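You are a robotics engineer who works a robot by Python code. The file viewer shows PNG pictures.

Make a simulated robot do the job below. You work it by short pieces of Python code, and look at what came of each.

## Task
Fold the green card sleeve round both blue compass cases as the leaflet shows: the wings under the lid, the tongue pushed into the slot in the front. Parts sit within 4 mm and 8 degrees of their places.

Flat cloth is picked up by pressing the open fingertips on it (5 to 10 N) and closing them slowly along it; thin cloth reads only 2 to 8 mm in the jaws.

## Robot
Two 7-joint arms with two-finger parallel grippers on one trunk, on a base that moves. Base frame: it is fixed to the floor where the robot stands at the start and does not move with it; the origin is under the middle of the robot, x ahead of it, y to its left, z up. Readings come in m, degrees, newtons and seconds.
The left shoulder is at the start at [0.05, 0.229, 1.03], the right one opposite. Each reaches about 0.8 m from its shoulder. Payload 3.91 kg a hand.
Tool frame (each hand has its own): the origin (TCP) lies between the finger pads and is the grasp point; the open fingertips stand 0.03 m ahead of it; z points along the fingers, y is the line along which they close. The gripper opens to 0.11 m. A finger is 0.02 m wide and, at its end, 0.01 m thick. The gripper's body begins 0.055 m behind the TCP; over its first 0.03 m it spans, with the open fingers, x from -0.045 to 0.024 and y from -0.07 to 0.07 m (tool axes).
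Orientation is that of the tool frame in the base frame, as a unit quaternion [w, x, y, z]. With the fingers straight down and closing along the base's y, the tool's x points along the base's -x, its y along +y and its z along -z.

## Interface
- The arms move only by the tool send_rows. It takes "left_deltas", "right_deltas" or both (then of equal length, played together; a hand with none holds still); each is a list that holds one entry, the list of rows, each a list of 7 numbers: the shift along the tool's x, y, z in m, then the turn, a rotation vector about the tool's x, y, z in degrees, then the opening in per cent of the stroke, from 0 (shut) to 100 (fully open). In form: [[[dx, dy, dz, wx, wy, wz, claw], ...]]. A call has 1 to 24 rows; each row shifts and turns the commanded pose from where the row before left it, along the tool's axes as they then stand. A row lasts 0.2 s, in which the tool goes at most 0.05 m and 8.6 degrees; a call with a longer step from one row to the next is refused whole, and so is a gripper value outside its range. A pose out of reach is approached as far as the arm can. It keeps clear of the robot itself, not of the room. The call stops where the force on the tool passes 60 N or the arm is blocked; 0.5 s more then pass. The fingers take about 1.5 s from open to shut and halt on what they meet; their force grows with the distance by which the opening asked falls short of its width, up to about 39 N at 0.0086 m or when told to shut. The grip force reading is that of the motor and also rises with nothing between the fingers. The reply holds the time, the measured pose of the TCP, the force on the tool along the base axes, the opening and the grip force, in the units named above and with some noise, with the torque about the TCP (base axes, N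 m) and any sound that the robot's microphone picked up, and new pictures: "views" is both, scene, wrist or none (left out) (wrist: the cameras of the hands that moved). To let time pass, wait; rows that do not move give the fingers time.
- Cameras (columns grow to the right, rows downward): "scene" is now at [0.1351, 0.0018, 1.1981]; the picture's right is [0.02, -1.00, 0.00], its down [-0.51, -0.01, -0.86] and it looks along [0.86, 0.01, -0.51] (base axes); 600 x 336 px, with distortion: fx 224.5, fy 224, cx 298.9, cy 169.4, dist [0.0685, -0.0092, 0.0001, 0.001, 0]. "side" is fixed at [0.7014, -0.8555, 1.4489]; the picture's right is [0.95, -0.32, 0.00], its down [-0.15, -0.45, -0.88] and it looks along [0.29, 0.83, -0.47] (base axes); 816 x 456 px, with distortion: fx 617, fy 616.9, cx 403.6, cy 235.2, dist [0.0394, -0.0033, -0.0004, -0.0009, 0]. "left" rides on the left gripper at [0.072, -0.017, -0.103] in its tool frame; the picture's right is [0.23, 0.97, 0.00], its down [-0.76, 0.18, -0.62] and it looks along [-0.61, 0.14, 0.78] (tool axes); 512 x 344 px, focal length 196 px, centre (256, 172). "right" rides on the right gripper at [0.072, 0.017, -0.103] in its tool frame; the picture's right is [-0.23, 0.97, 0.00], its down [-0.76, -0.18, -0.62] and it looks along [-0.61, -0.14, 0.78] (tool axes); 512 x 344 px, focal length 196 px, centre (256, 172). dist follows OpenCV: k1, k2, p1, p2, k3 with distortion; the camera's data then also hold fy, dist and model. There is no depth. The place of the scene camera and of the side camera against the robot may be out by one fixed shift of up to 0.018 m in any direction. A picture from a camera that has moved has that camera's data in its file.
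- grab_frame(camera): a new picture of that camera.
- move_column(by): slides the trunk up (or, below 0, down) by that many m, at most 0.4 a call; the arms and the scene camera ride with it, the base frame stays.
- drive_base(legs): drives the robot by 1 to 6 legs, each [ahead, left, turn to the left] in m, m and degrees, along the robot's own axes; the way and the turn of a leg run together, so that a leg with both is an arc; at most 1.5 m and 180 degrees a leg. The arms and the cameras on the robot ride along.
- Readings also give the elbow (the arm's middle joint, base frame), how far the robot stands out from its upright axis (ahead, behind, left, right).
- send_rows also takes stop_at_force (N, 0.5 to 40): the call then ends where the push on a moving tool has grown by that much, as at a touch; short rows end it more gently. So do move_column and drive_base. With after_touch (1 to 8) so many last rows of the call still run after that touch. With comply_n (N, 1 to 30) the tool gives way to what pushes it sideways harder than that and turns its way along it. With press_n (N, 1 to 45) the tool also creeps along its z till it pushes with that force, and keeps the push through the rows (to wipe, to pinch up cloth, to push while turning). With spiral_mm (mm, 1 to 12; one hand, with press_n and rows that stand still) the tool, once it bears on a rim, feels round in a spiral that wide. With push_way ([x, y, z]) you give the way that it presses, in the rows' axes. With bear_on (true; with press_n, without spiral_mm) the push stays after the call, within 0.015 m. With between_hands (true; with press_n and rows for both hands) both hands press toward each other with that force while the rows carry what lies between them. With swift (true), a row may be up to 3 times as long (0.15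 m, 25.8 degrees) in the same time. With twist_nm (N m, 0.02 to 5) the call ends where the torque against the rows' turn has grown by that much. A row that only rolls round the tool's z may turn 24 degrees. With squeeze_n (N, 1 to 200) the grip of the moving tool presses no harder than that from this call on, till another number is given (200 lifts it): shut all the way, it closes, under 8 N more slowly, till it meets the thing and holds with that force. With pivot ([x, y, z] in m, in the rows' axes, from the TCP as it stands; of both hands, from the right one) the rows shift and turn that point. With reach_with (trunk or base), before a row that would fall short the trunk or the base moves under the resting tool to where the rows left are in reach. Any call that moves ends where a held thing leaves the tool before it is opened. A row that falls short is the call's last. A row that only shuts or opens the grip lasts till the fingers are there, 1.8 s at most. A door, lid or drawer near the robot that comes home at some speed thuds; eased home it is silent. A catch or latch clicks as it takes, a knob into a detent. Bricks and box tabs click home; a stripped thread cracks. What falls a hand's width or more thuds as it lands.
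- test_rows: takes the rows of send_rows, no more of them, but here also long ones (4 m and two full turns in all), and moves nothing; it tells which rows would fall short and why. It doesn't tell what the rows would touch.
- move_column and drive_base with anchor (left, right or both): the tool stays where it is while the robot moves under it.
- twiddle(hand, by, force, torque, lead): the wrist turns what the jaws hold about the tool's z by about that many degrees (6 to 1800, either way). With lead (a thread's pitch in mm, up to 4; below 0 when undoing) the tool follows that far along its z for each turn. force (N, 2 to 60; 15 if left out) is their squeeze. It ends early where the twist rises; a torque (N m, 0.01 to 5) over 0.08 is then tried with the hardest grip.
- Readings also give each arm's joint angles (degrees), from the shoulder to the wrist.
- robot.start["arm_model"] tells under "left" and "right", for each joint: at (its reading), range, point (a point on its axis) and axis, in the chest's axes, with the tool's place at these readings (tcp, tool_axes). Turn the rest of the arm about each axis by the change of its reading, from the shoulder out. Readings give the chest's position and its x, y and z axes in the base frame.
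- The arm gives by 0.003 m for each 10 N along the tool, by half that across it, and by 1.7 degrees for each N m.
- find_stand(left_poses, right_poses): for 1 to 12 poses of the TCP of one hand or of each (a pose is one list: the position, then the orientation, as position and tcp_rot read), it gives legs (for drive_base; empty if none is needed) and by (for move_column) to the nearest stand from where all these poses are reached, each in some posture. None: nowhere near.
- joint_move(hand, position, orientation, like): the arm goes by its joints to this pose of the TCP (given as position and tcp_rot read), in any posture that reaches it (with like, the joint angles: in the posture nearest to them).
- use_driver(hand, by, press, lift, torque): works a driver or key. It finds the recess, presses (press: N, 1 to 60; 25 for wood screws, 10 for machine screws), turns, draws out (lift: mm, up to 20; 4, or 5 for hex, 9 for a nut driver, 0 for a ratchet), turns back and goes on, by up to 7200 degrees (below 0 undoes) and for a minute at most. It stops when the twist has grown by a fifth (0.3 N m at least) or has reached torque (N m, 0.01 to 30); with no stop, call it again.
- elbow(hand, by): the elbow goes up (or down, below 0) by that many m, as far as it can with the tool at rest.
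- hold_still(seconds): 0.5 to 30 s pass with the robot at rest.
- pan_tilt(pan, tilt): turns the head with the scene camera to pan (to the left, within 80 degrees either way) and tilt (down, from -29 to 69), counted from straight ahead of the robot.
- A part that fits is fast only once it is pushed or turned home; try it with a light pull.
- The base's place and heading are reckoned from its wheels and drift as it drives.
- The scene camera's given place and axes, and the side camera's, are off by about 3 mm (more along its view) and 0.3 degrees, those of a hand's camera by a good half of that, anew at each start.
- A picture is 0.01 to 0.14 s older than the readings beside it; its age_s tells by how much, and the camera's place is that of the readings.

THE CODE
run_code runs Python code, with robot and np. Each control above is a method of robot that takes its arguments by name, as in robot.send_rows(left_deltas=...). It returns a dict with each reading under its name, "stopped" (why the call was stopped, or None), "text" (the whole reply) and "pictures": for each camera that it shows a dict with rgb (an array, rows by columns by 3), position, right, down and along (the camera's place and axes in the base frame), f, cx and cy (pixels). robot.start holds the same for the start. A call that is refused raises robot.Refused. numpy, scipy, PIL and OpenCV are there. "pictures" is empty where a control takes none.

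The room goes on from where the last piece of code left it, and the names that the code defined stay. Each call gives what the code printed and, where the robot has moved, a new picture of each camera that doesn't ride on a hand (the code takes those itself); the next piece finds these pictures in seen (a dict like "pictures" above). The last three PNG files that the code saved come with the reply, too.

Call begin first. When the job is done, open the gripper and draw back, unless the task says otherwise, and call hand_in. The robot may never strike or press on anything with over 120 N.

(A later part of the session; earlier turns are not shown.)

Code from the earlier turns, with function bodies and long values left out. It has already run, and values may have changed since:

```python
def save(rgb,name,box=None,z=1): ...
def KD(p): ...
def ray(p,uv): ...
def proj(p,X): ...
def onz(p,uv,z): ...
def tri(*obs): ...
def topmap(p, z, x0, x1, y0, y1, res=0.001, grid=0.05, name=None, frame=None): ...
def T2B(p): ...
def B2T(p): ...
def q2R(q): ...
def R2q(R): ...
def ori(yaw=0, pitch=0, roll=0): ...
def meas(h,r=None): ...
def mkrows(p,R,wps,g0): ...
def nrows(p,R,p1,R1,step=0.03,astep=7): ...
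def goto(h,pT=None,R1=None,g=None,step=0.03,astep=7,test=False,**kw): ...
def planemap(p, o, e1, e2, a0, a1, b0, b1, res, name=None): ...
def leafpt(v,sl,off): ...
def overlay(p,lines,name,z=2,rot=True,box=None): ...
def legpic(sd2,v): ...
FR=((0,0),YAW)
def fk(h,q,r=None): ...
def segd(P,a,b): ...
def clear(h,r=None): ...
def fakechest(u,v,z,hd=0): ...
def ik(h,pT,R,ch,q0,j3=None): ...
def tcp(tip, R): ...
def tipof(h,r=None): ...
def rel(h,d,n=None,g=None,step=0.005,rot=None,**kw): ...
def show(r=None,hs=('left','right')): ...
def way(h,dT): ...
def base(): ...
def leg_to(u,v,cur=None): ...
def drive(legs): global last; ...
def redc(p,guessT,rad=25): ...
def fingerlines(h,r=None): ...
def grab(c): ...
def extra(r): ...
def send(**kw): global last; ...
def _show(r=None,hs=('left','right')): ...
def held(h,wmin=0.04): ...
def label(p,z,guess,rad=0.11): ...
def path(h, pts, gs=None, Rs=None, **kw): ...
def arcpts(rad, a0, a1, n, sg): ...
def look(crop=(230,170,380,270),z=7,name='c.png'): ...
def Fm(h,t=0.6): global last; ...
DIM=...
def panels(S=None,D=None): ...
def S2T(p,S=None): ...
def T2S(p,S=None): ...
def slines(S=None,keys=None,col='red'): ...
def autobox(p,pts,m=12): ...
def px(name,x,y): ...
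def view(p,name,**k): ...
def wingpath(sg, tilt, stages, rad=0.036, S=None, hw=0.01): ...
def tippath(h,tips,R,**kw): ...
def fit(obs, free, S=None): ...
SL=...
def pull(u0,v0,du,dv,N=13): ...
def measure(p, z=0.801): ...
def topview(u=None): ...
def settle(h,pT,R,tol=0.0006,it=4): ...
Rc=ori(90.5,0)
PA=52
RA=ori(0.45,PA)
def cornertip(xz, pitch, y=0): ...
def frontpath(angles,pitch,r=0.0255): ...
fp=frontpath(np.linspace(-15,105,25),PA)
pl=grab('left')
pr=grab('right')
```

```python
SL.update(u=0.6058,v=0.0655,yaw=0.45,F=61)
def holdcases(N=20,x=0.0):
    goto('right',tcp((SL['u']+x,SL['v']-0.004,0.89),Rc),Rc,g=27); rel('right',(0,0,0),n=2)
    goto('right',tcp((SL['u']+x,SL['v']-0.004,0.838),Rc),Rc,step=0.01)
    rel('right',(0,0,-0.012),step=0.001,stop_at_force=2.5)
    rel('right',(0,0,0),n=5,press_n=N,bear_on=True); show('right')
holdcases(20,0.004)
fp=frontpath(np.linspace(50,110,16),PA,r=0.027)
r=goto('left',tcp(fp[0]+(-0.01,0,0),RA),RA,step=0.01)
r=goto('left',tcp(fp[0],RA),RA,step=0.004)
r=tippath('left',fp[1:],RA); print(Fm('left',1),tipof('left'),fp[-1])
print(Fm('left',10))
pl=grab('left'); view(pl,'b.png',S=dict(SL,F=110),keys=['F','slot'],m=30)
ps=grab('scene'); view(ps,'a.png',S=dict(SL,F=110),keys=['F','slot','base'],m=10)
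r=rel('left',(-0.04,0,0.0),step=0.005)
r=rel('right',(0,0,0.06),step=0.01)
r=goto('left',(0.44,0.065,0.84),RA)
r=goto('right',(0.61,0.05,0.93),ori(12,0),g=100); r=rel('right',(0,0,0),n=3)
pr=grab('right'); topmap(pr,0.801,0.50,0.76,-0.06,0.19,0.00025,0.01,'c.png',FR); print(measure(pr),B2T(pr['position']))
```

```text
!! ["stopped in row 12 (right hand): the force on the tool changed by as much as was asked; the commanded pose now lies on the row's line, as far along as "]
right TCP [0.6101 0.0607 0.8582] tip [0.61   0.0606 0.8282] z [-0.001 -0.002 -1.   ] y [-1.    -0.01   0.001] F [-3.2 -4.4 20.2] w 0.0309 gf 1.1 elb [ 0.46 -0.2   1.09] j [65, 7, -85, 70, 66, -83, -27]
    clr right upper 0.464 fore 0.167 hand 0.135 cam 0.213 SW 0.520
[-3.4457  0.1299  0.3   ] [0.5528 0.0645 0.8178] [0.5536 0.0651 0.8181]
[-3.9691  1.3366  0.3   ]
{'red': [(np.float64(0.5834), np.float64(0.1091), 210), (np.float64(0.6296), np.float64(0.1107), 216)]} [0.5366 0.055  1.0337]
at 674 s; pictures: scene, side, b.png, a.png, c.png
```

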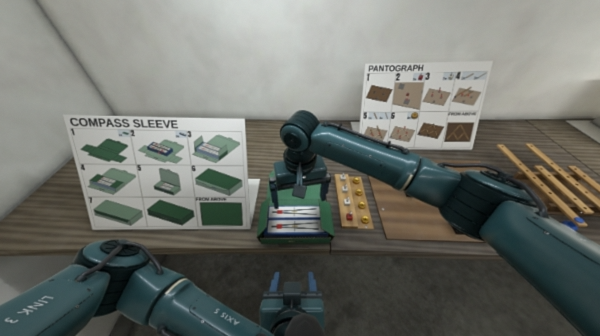

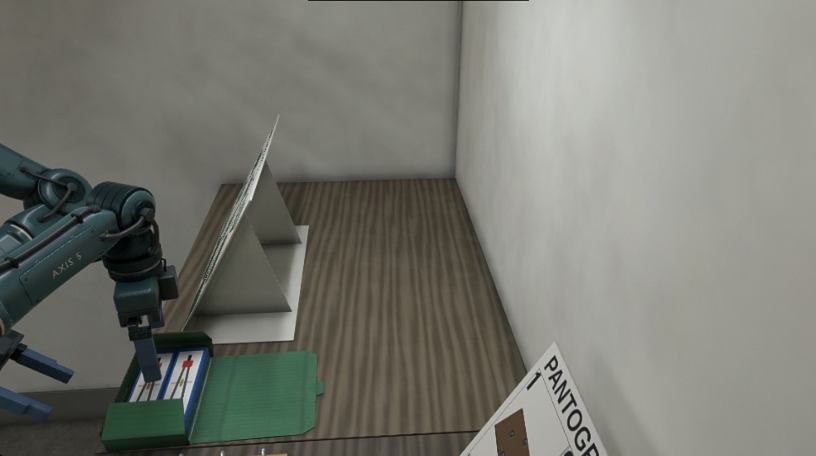

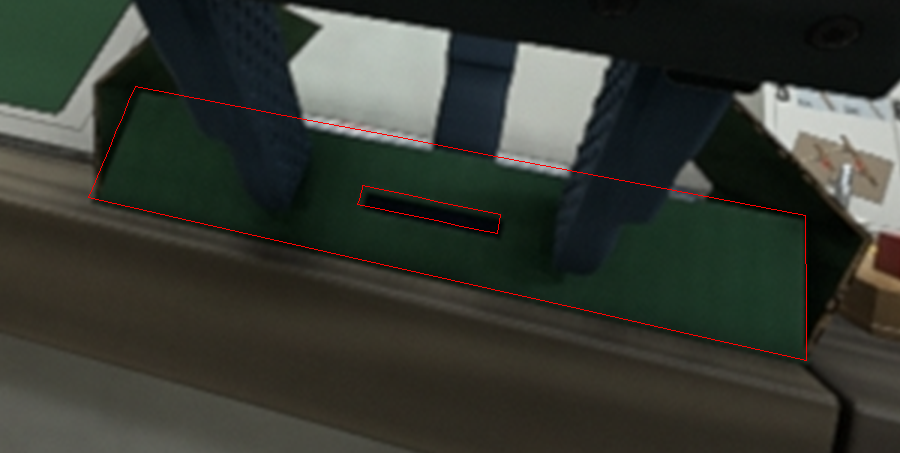

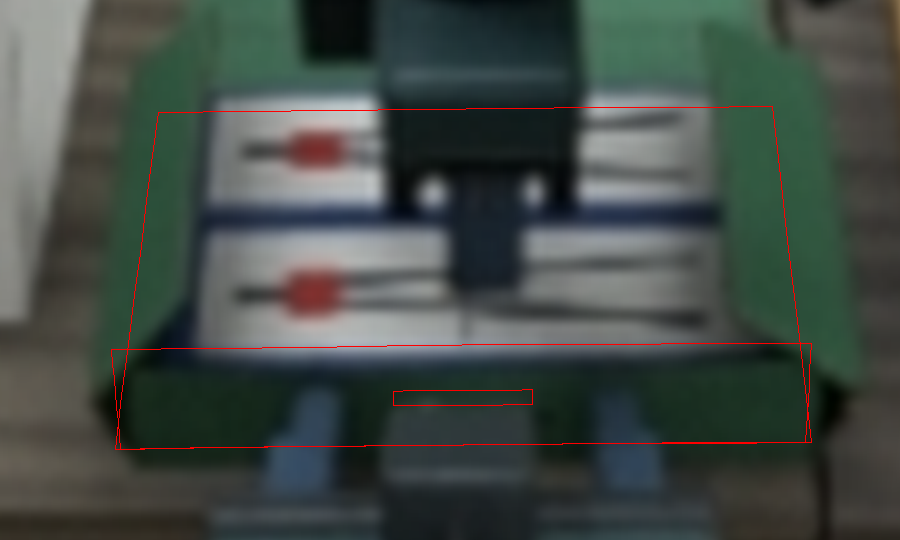

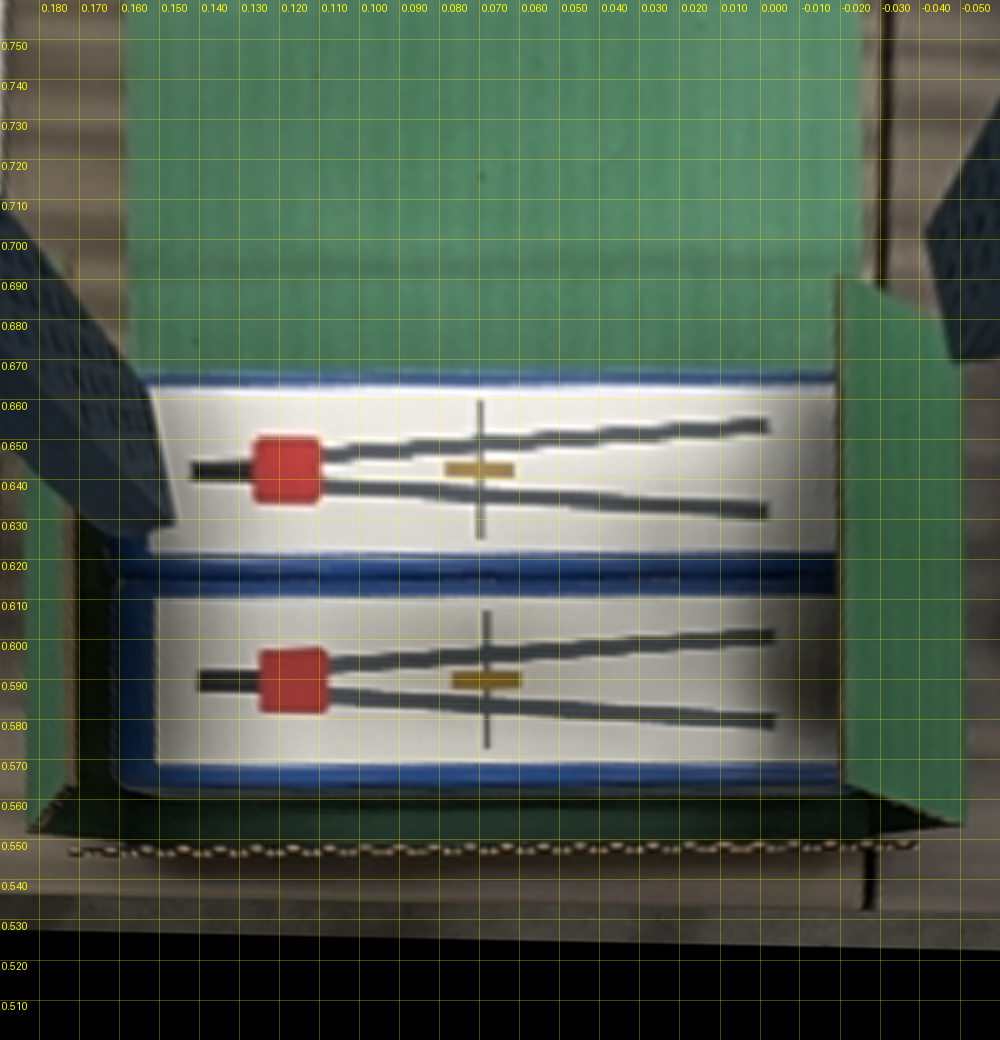

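```python
SL.update(u=0.605,v=0.0655,F=82)
def lidcrease(p):
    # u of the crease between back wall and lid, and the lid's mid v, in a top map
    res=0.0002; c=S2T((0.0895,0,0)); x1=c[0]+0.012
    im=np.array(topmap(p,0.801,c[0]-0.012,x1,c[1]-0.06,c[1]+0.06,res,0,None,FR)).astype(float)[...,1].mean(1)
    d=im-np.polyval(np.polyfit(np.arange(len(im)),im,1),np.arange(len(im))); w=np.clip(-d-0.4*(-d).max(),0,None)
    uc=x1-res*(w*np.arange(len(w))).sum()/w.sum()
    c=S2T((0.13,0,0)); y1=c[1]+0.11
    im=np.array(topmap(p,0.801,c[0]-0.005,c[0]+0.005,c[1]-0.11,y1,res,0,None,FR)).astype(float).mean(0)
    g=im[:,1]-im[:,0]; k=np.nonzero(g>0.5*np.median(g))[0]
    return uc,y1-res*(k[0]+k[-1])/2,(k[-1]-k[0])*res
def topview2():
    goto('right',(SL['u']+0.02,SL['v']-0.012,0.93),ori(12,0),g=100); rel('right',(0,0,0),n=3)
    p=grab('right'); m=measure(p); uc,vc,w=lidcrease(p)
    SL.update(u=uc-0.0895,v=vc-0.13*np.sin(np.radians(SL['yaw']))); print('sleeve',round(SL['u'],4),round(SL['v'],4),'lid width',w)
    for (u_,v_,a),x0 in zip(m['red'],(-0.0186,0.0279)):
        print('case offset mm',((T2S((u_,v_,0))[:2]-np.array([x0,0.0442]))*1000).round(1),a)
    return p
pr=topview2()
r=goto('right',tcp((0.583,0.065,0.89),Rc),Rc,g=0); r=rel('right',(0,0,0),n=3)
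r=goto('right',tcp((0.583,0.065,0.838),Rc),Rc,step=0.01)
r=rel('right',(0,0,-0.012),step=0.001,stop_at_force=2.5)
r=rel('right',(0,0,0),n=3,press_n=4); show('right')
r=rel('right',(0.004,-0.0003,0),n=8,press_n=4); show('right')
r=rel('right',(0,0,0.05),step=0.01)
pr=topview2(); topmap(pr,0.801,0.53,0.76,-0.06,0.19,0.00025,0.01,'c.png',FR)
```

```text
sleeve 0.6047 0.065 lid width 0.1826
case offset mm [-2.  -0.1] 211
case offset mm [-2.2  1. ] 203
  !! ["stopped in row 13 (right hand): the force on the tool changed by as much as was asked; the commanded pose now lies on the row's line, as far along as "]
right TCP [0.5837 0.065  0.8585] tip [0.5836 0.0651 0.8285] z [-0.004  0.001 -1.   ] y [-1.    -0.011  0.004] F [-1.2 -1.2  4.8] w 0.0001 gf 30.2 elb [ 0.46 -0.2   1.08] j [63, 8, -84, 77, 64, -85, -22]
    clr right upper 0.470 fore 0.178 hand 0.132 cam 0.216 SW 0.501
right TCP [0.587  0.066  0.8583] tip [0.5868 0.0659 0.8283] z [-0.007 -0.002 -1.   ] y [-1.    -0.01   0.007] F [-2.4 -1.6  4.6] w 0.0001 gf 30.2 elb [ 0.46 -0.21  1.08] j [63, 8, -84, 76, 64, -85, -22]
    clr right upper 0.468 fore 0.175 hand 0.131 cam 0.214 SW 0.504
sleeve 0.6038 0.0645 lid width 0.18180000000000002
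case offset mm [ 1.3 -0.3] 210
case offset mm [0.8 0.9] 209
at 692 s; pictures: scene, side, c.png
```

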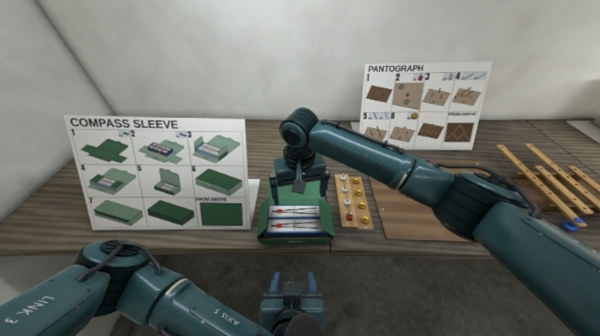

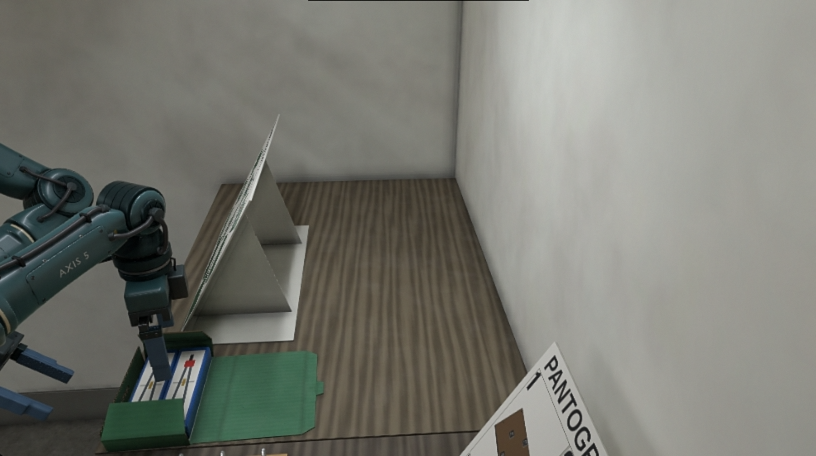

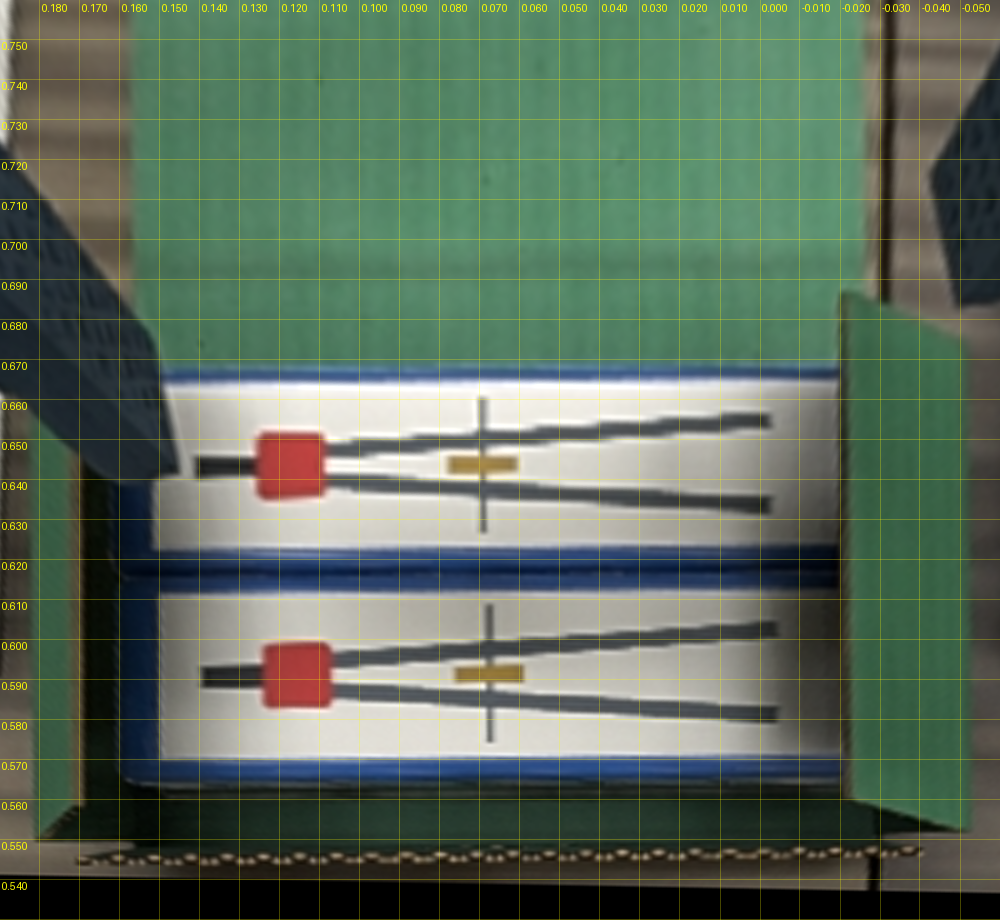

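```python
r=goto('right',(0.69,0.02,0.97),ori(0.5,15),g=45)
r=goto('left',(0.46,0.03,0.92),ori(0.45,25),g=45); show()
drive([leg_to(0.23,0.09)]); show()
RB=ori(0.5,15)
r=goto('right',tcp((0.838,0.066,0.84),RB),RB); show('right')
pr=grab('right'); topmap(pr,0.801,0.77,0.87,0.0,0.13,0.00012,0.01,'a.png',FR)
pl=grab('left'); view(pl,'b.png',keys=['F','base','R2','L2'])
```

```text
left TCP [0.4614 0.0301 0.919 ] tip [0.4741 0.0301 0.8918] z [ 0.423  0.003 -0.906] y [-0.006  1.     0.   ] F [0.2 0.7 0.7] w 0.0497 gf 0.1 elb [0.43 0.32 1.04] j [53, 11, -86, 118, 30, -107, 96]
right TCP [0.691  0.0192 0.9697] tip [0.6986 0.0192 0.9407] z [ 0.256  0.002 -0.967] y [-0.006  1.     0.   ] F [-0.2 -0.1 -0.2] w 0.0727 gf 0.0 elb [ 0.47 -0.22  1.11] j [68, 11, -69, 75, 53, -91, 56]
    clr left upper 0.249 fore 0.249 hand 0.231 cam 0.332 SW 0.345
    clr right upper 0.489 fore 0.219 hand 0.176 cam 0.210 SW 0.507
base [ 0.2299  0.0891 -0.3   ] chest [0.2307 0.0885 1.2171] None
left TCP [0.5619 0.0666 0.918 ] tip [0.5745 0.0666 0.8908] z [ 0.421  0.    -0.907] y [-0.004  1.    -0.002] F [1.  0.3 0.2] w 0.0497 gf 0.2 elb [0.53 0.36 1.03] j [53, 11, -86, 118, 30, -106, 96]
right TCP [0.7919 0.0535 0.9706] tip [0.7995 0.0535 0.9416] z [ 0.252  0.001 -0.968] y [-0.004  1.     0.   ] F [-1.1  0.2 -0.4] w 0.0484 gf 0.0 elb [ 0.57 -0.19  1.12] j [69, 11, -69, 75, 53, -91, 56]
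    clr left upper 0.162 fore 0.162 hand 0.149 cam 0.239 SW 0.346
    clr right upper 0.418 fore 0.172 hand 0.147 cam 0.144 SW 0.508
right TCP [0.8296 0.0664 0.8686] tip [0.8373 0.0664 0.8396] z [ 0.256 -0.001 -0.967] y [-0.002  1.    -0.001] F [-0.1  0.5  0.8] w 0.0493 gf 0.0 elb [ 0.56 -0.13  1.09] j [63, 2, -71, 51, 48, -75, 47]
    clr right upper 0.367 fore 0.138 hand 0.138 cam 0.141 SW 0.567
at 698 s; pictures: scene, side, a.png, b.png
```

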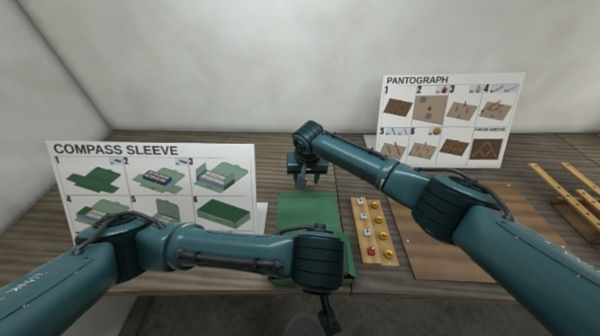

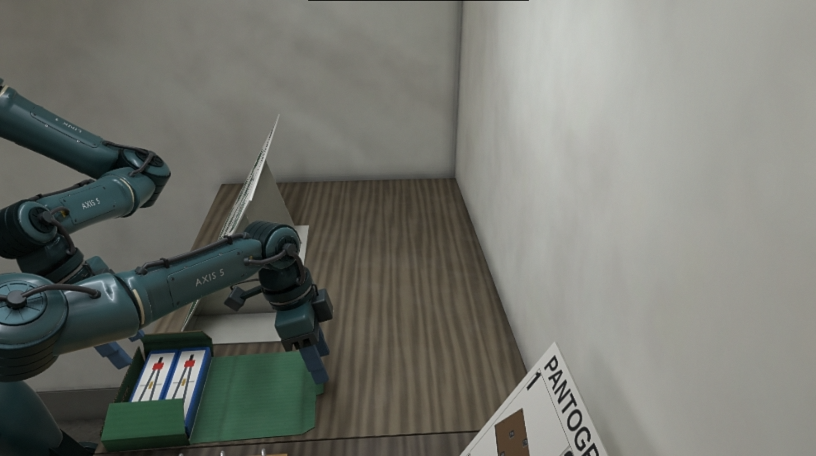

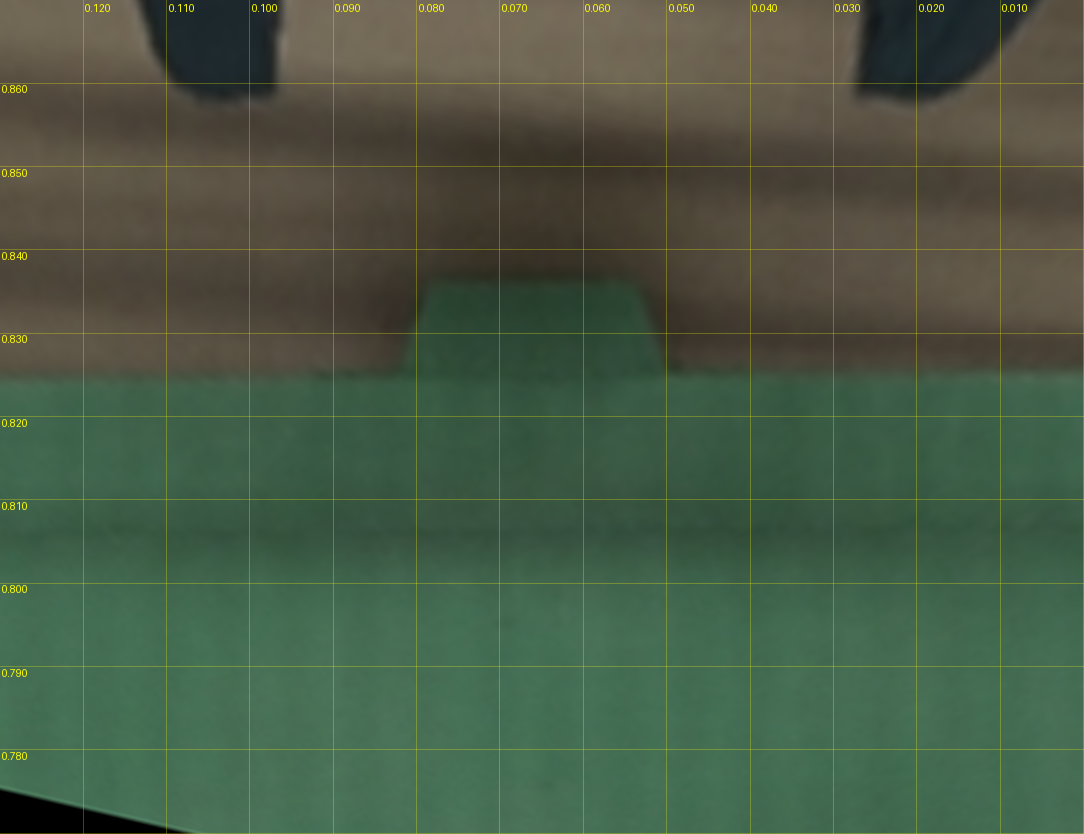

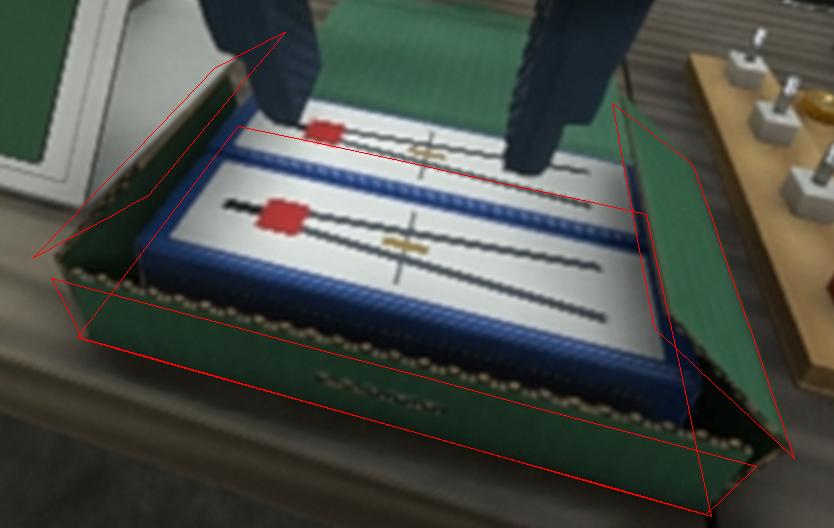

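```python
SL.update(u=0.6035,v=0.0643,F=85)
RA25=ori(0.45,25)
r=goto('left',tcp((0.594,0.065,0.843),RA25),RA25,step=0.01)
r=rel('left',(0,0,-0.014),step=0.001,stop_at_force=2.5)
r=rel('left',(0,0,0),n=4,press_n=10,bear_on=True,push_way=way('left',(0,0,-1))); show('left')
r=goto('right',tcp((0.8385,0.066,0.81),RB),RB,g=38,step=0.005)
print(settle('right',tcp((0.8385,0.066,0.808),RB),RB))
r=rel('right',(0,0,-0.010),step=0.001,stop_at_force=2.5); show('right')
pr=grab('right'); topmap(pr,0.8005,0.80,0.87,0.02,0.11,0.0001,0.005,'a.png',FR)
```

```text
!! ["stopped in row 15 (left hand): the force on the tool changed by as much as was asked; the commanded pose now lies on the row's line, as far along as t"]
left TCP [0.5789 0.0659 0.861 ] tip [0.5917 0.0659 0.8339] z [ 0.427  0.001 -0.904] y [-0.004  1.    -0.001] F [-0.8  2.8 11.8] w 0.0497 gf 0.1 elb [0.51 0.36 1.02] j [49, 12, -90, 110, 24, -97, 93]
    clr left upper 0.167 fore 0.167 hand 0.133 cam 0.204 SW 0.383
[0.8312 0.0659 0.8368]
  !! ["stopped in row 9 (right hand): the force on the tool changed by as much as was asked; the commanded pose now lies on the row's line, as far along as t"]
right TCP [0.8302 0.0647 0.8323] tip [0.8377 0.0647 0.8033] z [ 0.252  0.002 -0.968] y [-0.014  1.    -0.001] F [-1.   0.2 -0.2] w 0.0424 gf 0.1 elb [ 0.55 -0.12  1.07] j [61, 0, -72, 44, 47, -70, 44]
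    clr right upper 0.353 fore 0.145 hand 0.145 cam 0.152 SW 0.580
at 711 s; pictures: scene, side, a.png
```

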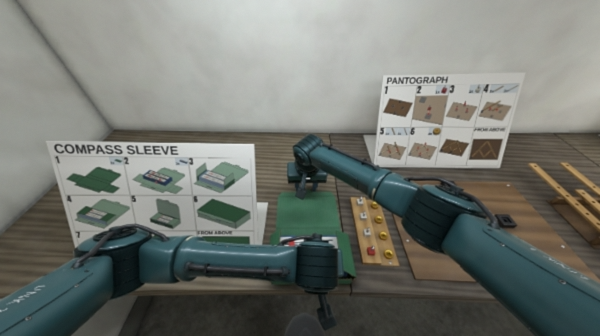

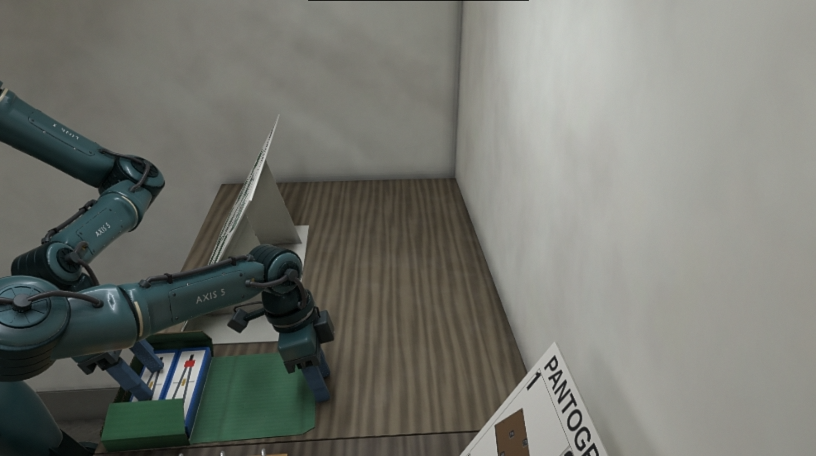

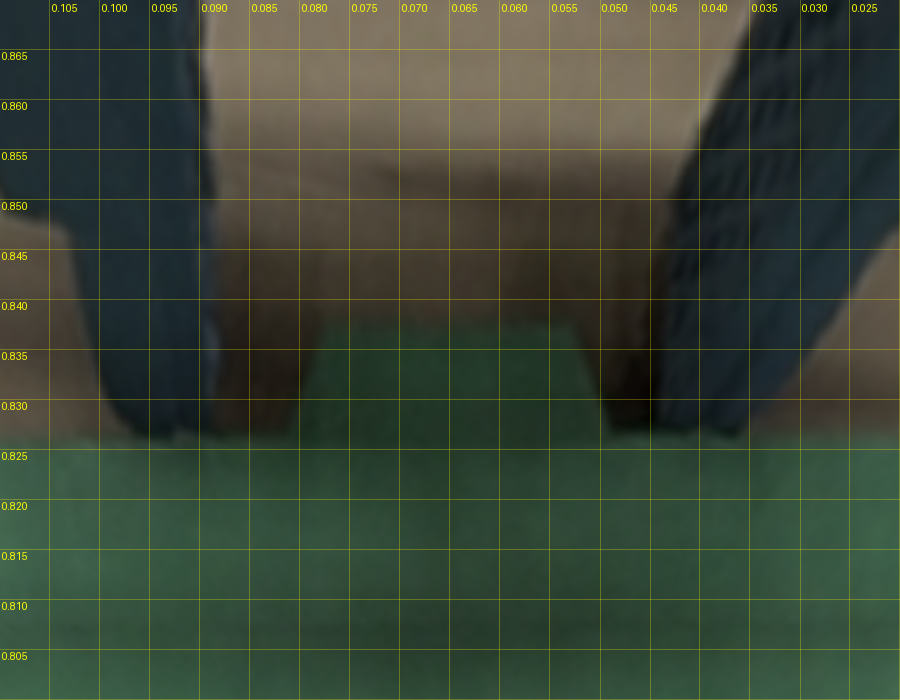

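```python
r=rel('right',(0,0,0.003),n=2)
r=rel('right',(0.0028,-0.0008,0),n=3)
r=rel('right',(0,0,-0.008),step=0.001,stop_at_force=2.5); show('right')
r=rel('right',(0,0,0),n=4,press_n=3,push_way=way('right',(0,0,-1))); show('right')
pr=grab('right'); topmap(pr,0.8005,0.80,0.87,0.02,0.11,0.0001,0.005,'a.png',FR)
r=rel('right',(0,0,0),n=7,g=15,squeeze_n=5,press_n=3,push_way=way('right',(0,0,-1))); show('right')
pr=grab('right'); topmap(pr,0.8005,0.80,0.87,0.02,0.11,0.0001,0.005,'b.png',FR)
```

```text
!! ["stopped in row 6 (right hand): the force on the tool changed by as much as was asked; the commanded pose now lies on the row's line, as far along as t"]
right TCP [0.8328 0.0648 0.8318] tip [0.8404 0.0648 0.8028] z [ 0.254  0.002 -0.967] y [-0.012  1.    -0.001] F [ 1.2 -0.3  2.5] w 0.0424 gf 0.0 elb [ 0.55 -0.12  1.08] j [61, 0, -71, 43, 47, -69, 43]
    clr right upper 0.352 fore 0.147 hand 0.147 cam 0.153 SW 0.582
right TCP [0.8328 0.0648 0.8318] tip [0.8404 0.0649 0.8028] z [ 0.254  0.004 -0.967] y [-0.012  1.     0.001] F [0.5 0.1 3.6] w 0.0424 gf 0.0 elb [ 0.55 -0.12  1.08] j [61, 0, -71, 43, 47, -69, 43]
    clr right upper 0.352 fore 0.147 hand 0.147 cam 0.153 SW 0.582
right TCP [0.8328 0.0653 0.8318] tip [0.8405 0.0654 0.8028] z [ 0.258  0.005 -0.966] y [-0.012  1.     0.002] F [-0.5  0.1  5.1] w 0.0275 gf 7.3 elb [ 0.55 -0.12  1.07] j [61, 0, -71, 43, 47, -69, 43]
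    clr right upper 0.352 fore 0.147 hand 0.147 cam 0.153 SW 0.582
at 719 s; pictures: scene, side, a.png, b.png
```

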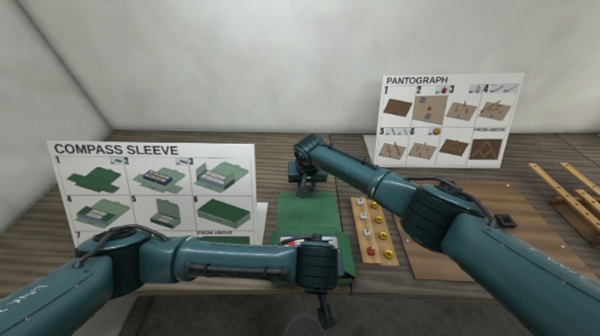

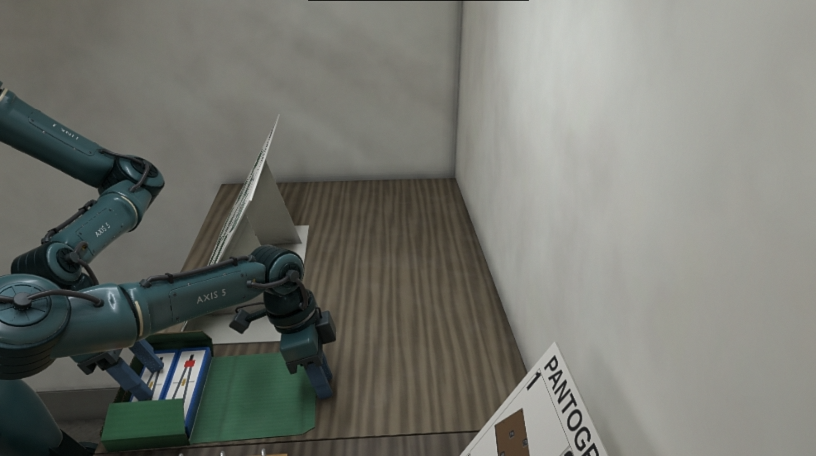

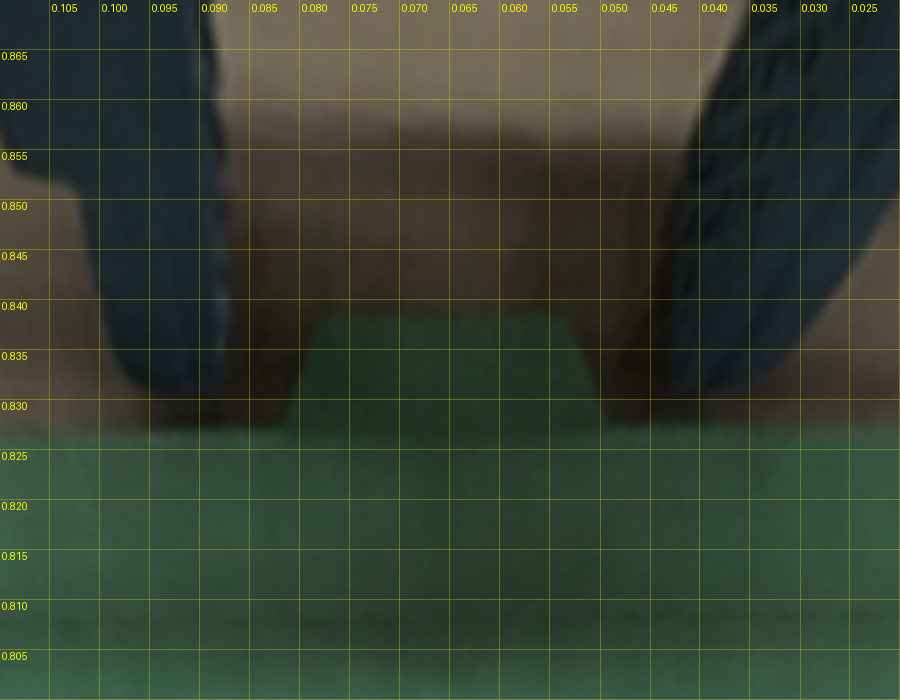

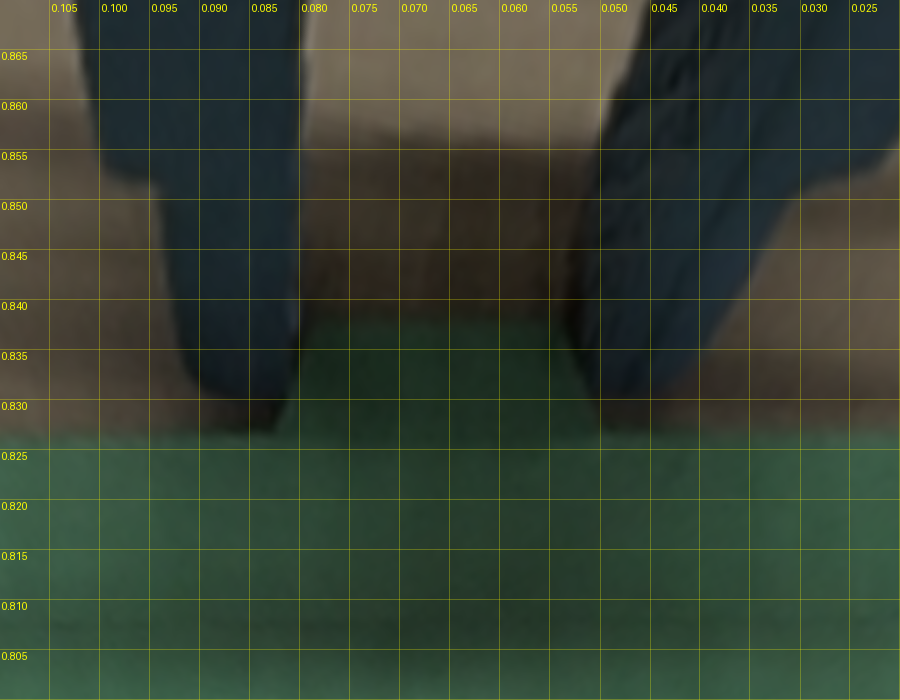

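```python
import inspect
print(SL); print(DIM)
show(); show('left')
p=grab('scene'); save(p['rgb'],'s.png')
p2=grab('right'); save(p2['rgb'],'r.png')
p3=grab('left'); save(p3['rgb'],'l.png')
```

```text
{'u': 0.6035, 'v': 0.0643, 'yaw': 0.45, 'z': 0.8003, 'R1': 73, 'R2': 74, 'L1': 73, 'L2': 68, 'F': 85, 'B1': 0, 'B2': 0, 'B3': 0, 'B4': 0}
{'bx': 0.0545, 'by': 0.0935, 'sw': 0.0325, 'wg': 0.046, 'fw': 0.0335, 'bw': 0.035, 'lid': 0.1135, 'fl': 0.0185, 'tg': 0.011, 's0': 0.0135, 's1': 0.0185, 'hw': 0.092}
left TCP [0.579  0.0658 0.861 ] tip [0.5919 0.0658 0.8339] z [ 0.431  0.002 -0.903] y [-0.006  1.    -0.001] F [-0.7  1.7 10.2] w 0.0497 gf 0.1 elb [0.52 0.36 1.02] j [49, 12, -89, 110, 24, -97, 93]
right TCP [0.8328 0.0653 0.8318] tip [0.8405 0.0654 0.8028] z [ 0.258  0.005 -0.966] y [-0.012  1.     0.002] F [-0.5  0.1  5.1] w 0.0275 gf 7.3 elb [ 0.55 -0.12  1.07] j [61, 0, -71, 43, 47, -69, 43]
    clr left upper 0.168 fore 0.168 hand 0.134 cam 0.204 SW 0.383
    clr right upper 0.352 fore 0.147 hand 0.147 cam 0.153 SW 0.582
left TCP [0.579  0.0658 0.861 ] tip [0.5919 0.0658 0.8339] z [ 0.431  0.002 -0.903] y [-0.006  1.    -0.001] F [-0.7  1.7 10.2] w 0.0497 gf 0.1 elb [0.52 0.36 1.02] j [49, 12, -89, 110, 24, -97, 93]
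    clr left upper 0.168 fore 0.168 hand 0.134 cam 0.204 SW 0.383
at 719 s; pictures: s.png, r.png, l.png
```

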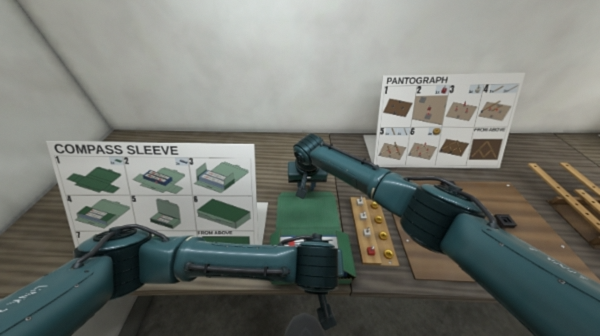

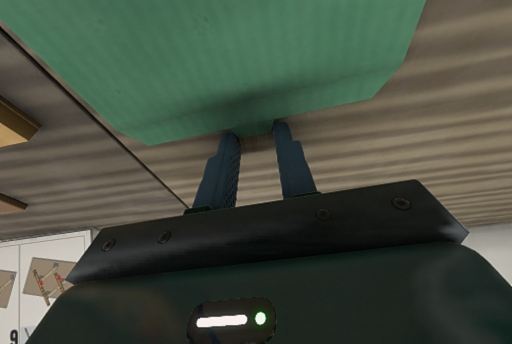

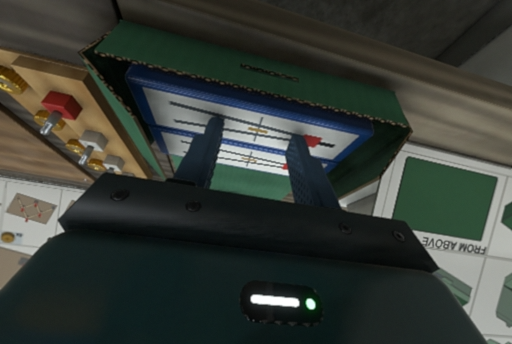

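```python
C0=np.array([0.658,0.8003])
def corner_now():
    t=tipof('right'); R=meas('right')[1] if False else None
    return t
t0=tipof('right'); print(t0)
def lidpt(th,r): 
    a=np.radians(th); return np.array([C0[0]+r*np.cos(a), C0[1]+r*np.sin(a)])
def rr(th): return 0.1728-0.0025*min(th,25)/25-0.002*max(0,th-25)/45
ths=[0.6,1.2,2,3,4.5,6,8,10,12,14,16,18,20]
P0=lidpt(0,0.1728)
pts=[]
for th in ths:
    d=lidpt(th,rr(th))-P0
    pts.append(np.array([d[0],d[0]*np.tan(np.radians(0.45)),d[1]+0.0008]))
print(np.round(pts,4))
r=path('right',pts)
show()
p=grab('side'); save(p['rgb'],'s.png')
p2=grab('right'); save(p2['rgb'],'r.png')
p3=grab('left'); save(p3['rgb'],'l.png')
```

```text
[0.8405 0.0654 0.8028]
[[-0.0001 -0.      0.0026]
 [-0.0002 -0.      0.0044]
 [-0.0003 -0.      0.0068]
 [-0.0005 -0.      0.0098]
 [-0.001  -0.      0.0143]
 [-0.0015 -0.      0.0188]
 [-0.0025 -0.      0.0247]
 [-0.0036 -0.      0.0306]
 [-0.0049 -0.      0.0365]
 [-0.0065 -0.0001  0.0423]
 [-0.0082 -0.0001  0.048 ]
 [-0.0102 -0.0001  0.0536]
 [-0.0123 -0.0001  0.0592]]
left TCP [0.5788 0.0655 0.861 ] tip [0.5916 0.0655 0.8339] z [ 0.427  0.    -0.904] y [-0.002  1.    -0.   ] F [-1.2  1.8  8.7] w 0.0497 gf 1.1 elb [0.51 0.36 1.02] j [49, 12, -89, 110, 24, -97, 93]
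right TCP [0.8227 0.0645 0.8903] tip [0.8305 0.0646 0.8613] z [ 0.259  0.005 -0.966] y [-0.012  1.     0.002] F [ 1.5 -1.   0. ] w 0.0268 gf 6.3 elb [ 0.56 -0.15  1.08] j [63, 4, -69, 57, 47, -79, 48]
    clr left upper 0.167 fore 0.167 hand 0.134 cam 0.204 SW 0.382
    clr right upper 0.379 fore 0.139 hand 0.139 cam 0.138 SW 0.553
at 722 s; pictures: scene, side, s.png, r.png, l.png
```

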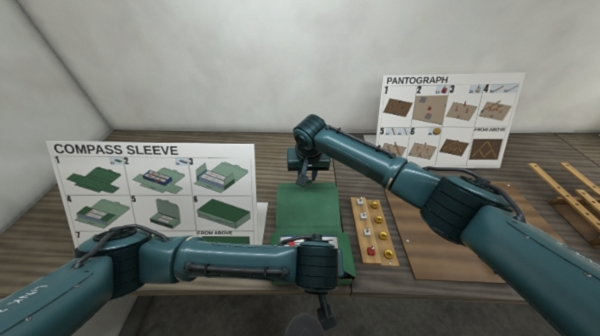

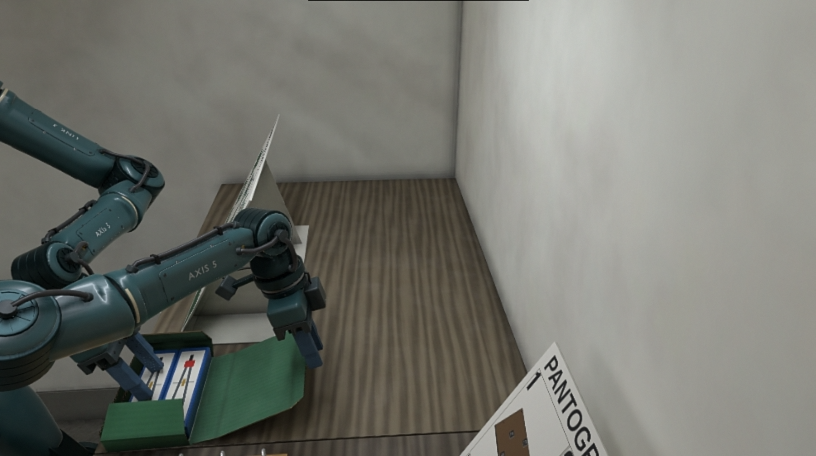

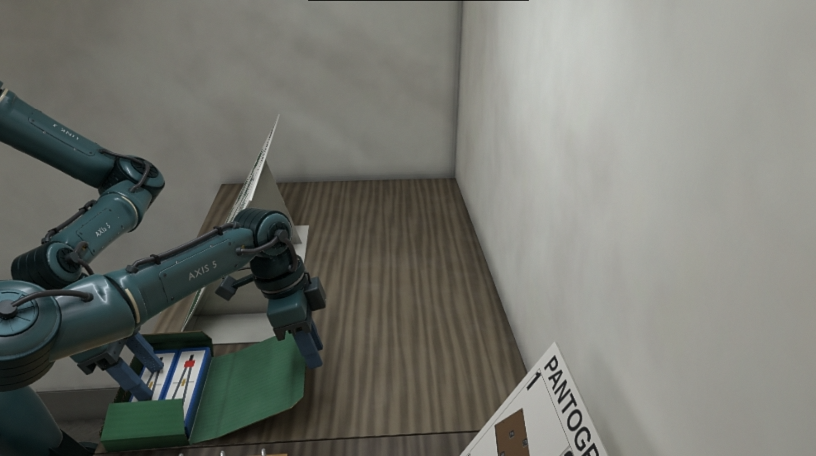

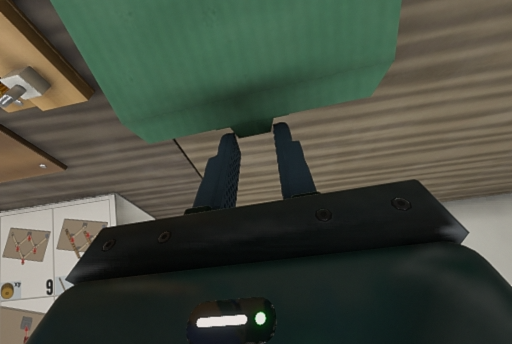

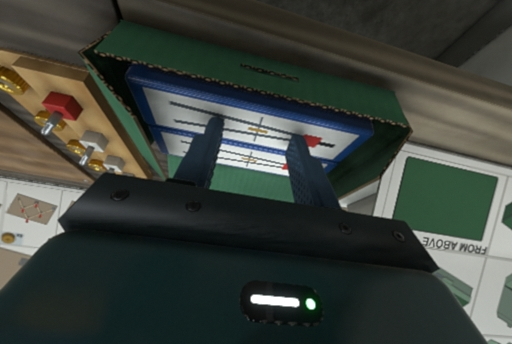

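```python
save(p2['rgb'],'r.png',(190,90,330,190),6)
save(p['rgb'],'s.png',(90,290,350,456),4)
```

```text
at 722 s; pictures: r.png, s.png
```

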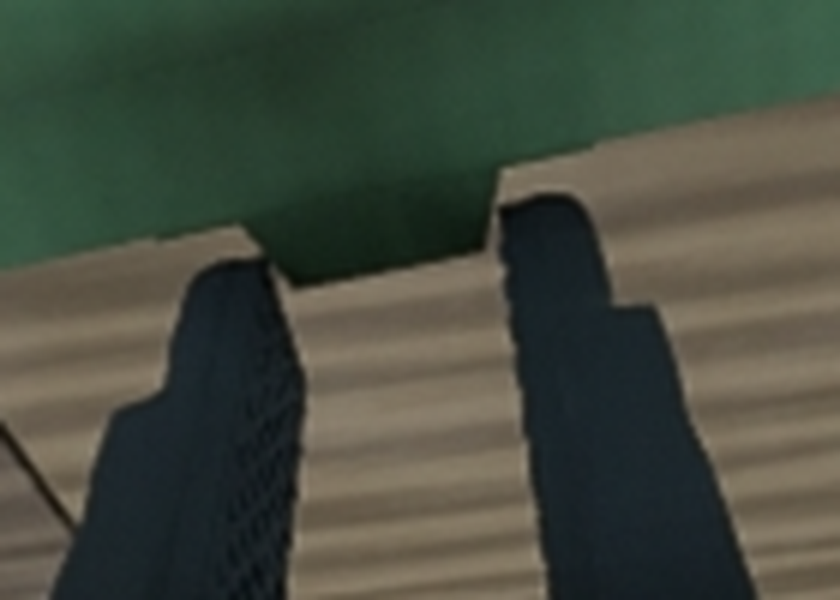

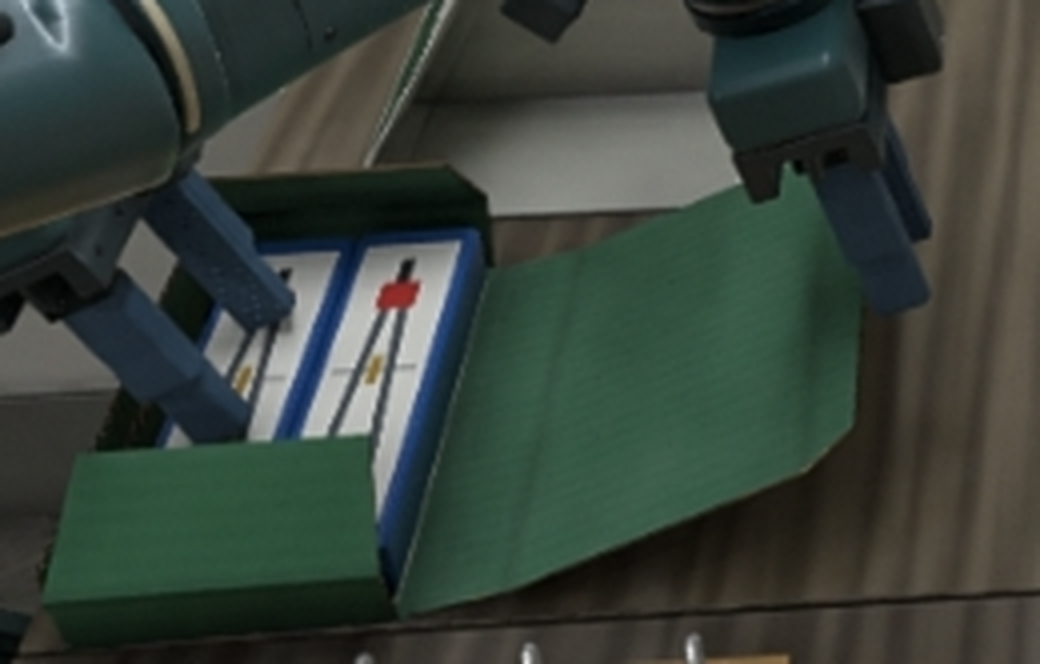

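```python
def liftarc(th0,th1,dth=2.5,**kw):
    n=int(np.ceil(abs(th1-th0)/dth)); P0=lidpt(th0,rr(th0)); pts=[]
    for th in np.linspace(th0,th1,n+1)[1:]:
        d=lidpt(th,rr(th))-P0
        pts.append(np.array([d[0],d[0]*np.tan(np.radians(0.45)),d[1]]))
    return path('right',pts,**kw)
r=liftarc(20,48)
show()
p=grab('side'); save(p['rgb'],'s.png',(90,230,350,456),4)
p2=grab('right'); save(p2['rgb'],'r.png',(130,40,400,200),3)
```

```text
left TCP [0.5788 0.0655 0.861 ] tip [0.5916 0.0655 0.8339] z [ 0.427  0.    -0.904] y [-0.002  1.    -0.   ] F [-0.3  2.2  9.1] w 0.0497 gf 0.4 elb [0.51 0.36 1.02] j [49, 12, -90, 109, 24, -97, 93]
right TCP [0.7744 0.0637 0.9569] tip [0.7822 0.0637 0.9279] z [ 0.26   0.001 -0.966] y [-0.014  1.    -0.002] F [ 1.4 -0.3  0.1] w 0.0261 gf 3.3 elb [ 0.56 -0.19  1.1 ] j [65, 11, -67, 78, 49, -92, 57]
    clr left upper 0.168 fore 0.168 hand 0.135 cam 0.204 SW 0.383
    clr right upper 0.415 fore 0.156 hand 0.133 cam 0.137 SW 0.497
at 725 s; pictures: scene, side, s.png, r.png
```

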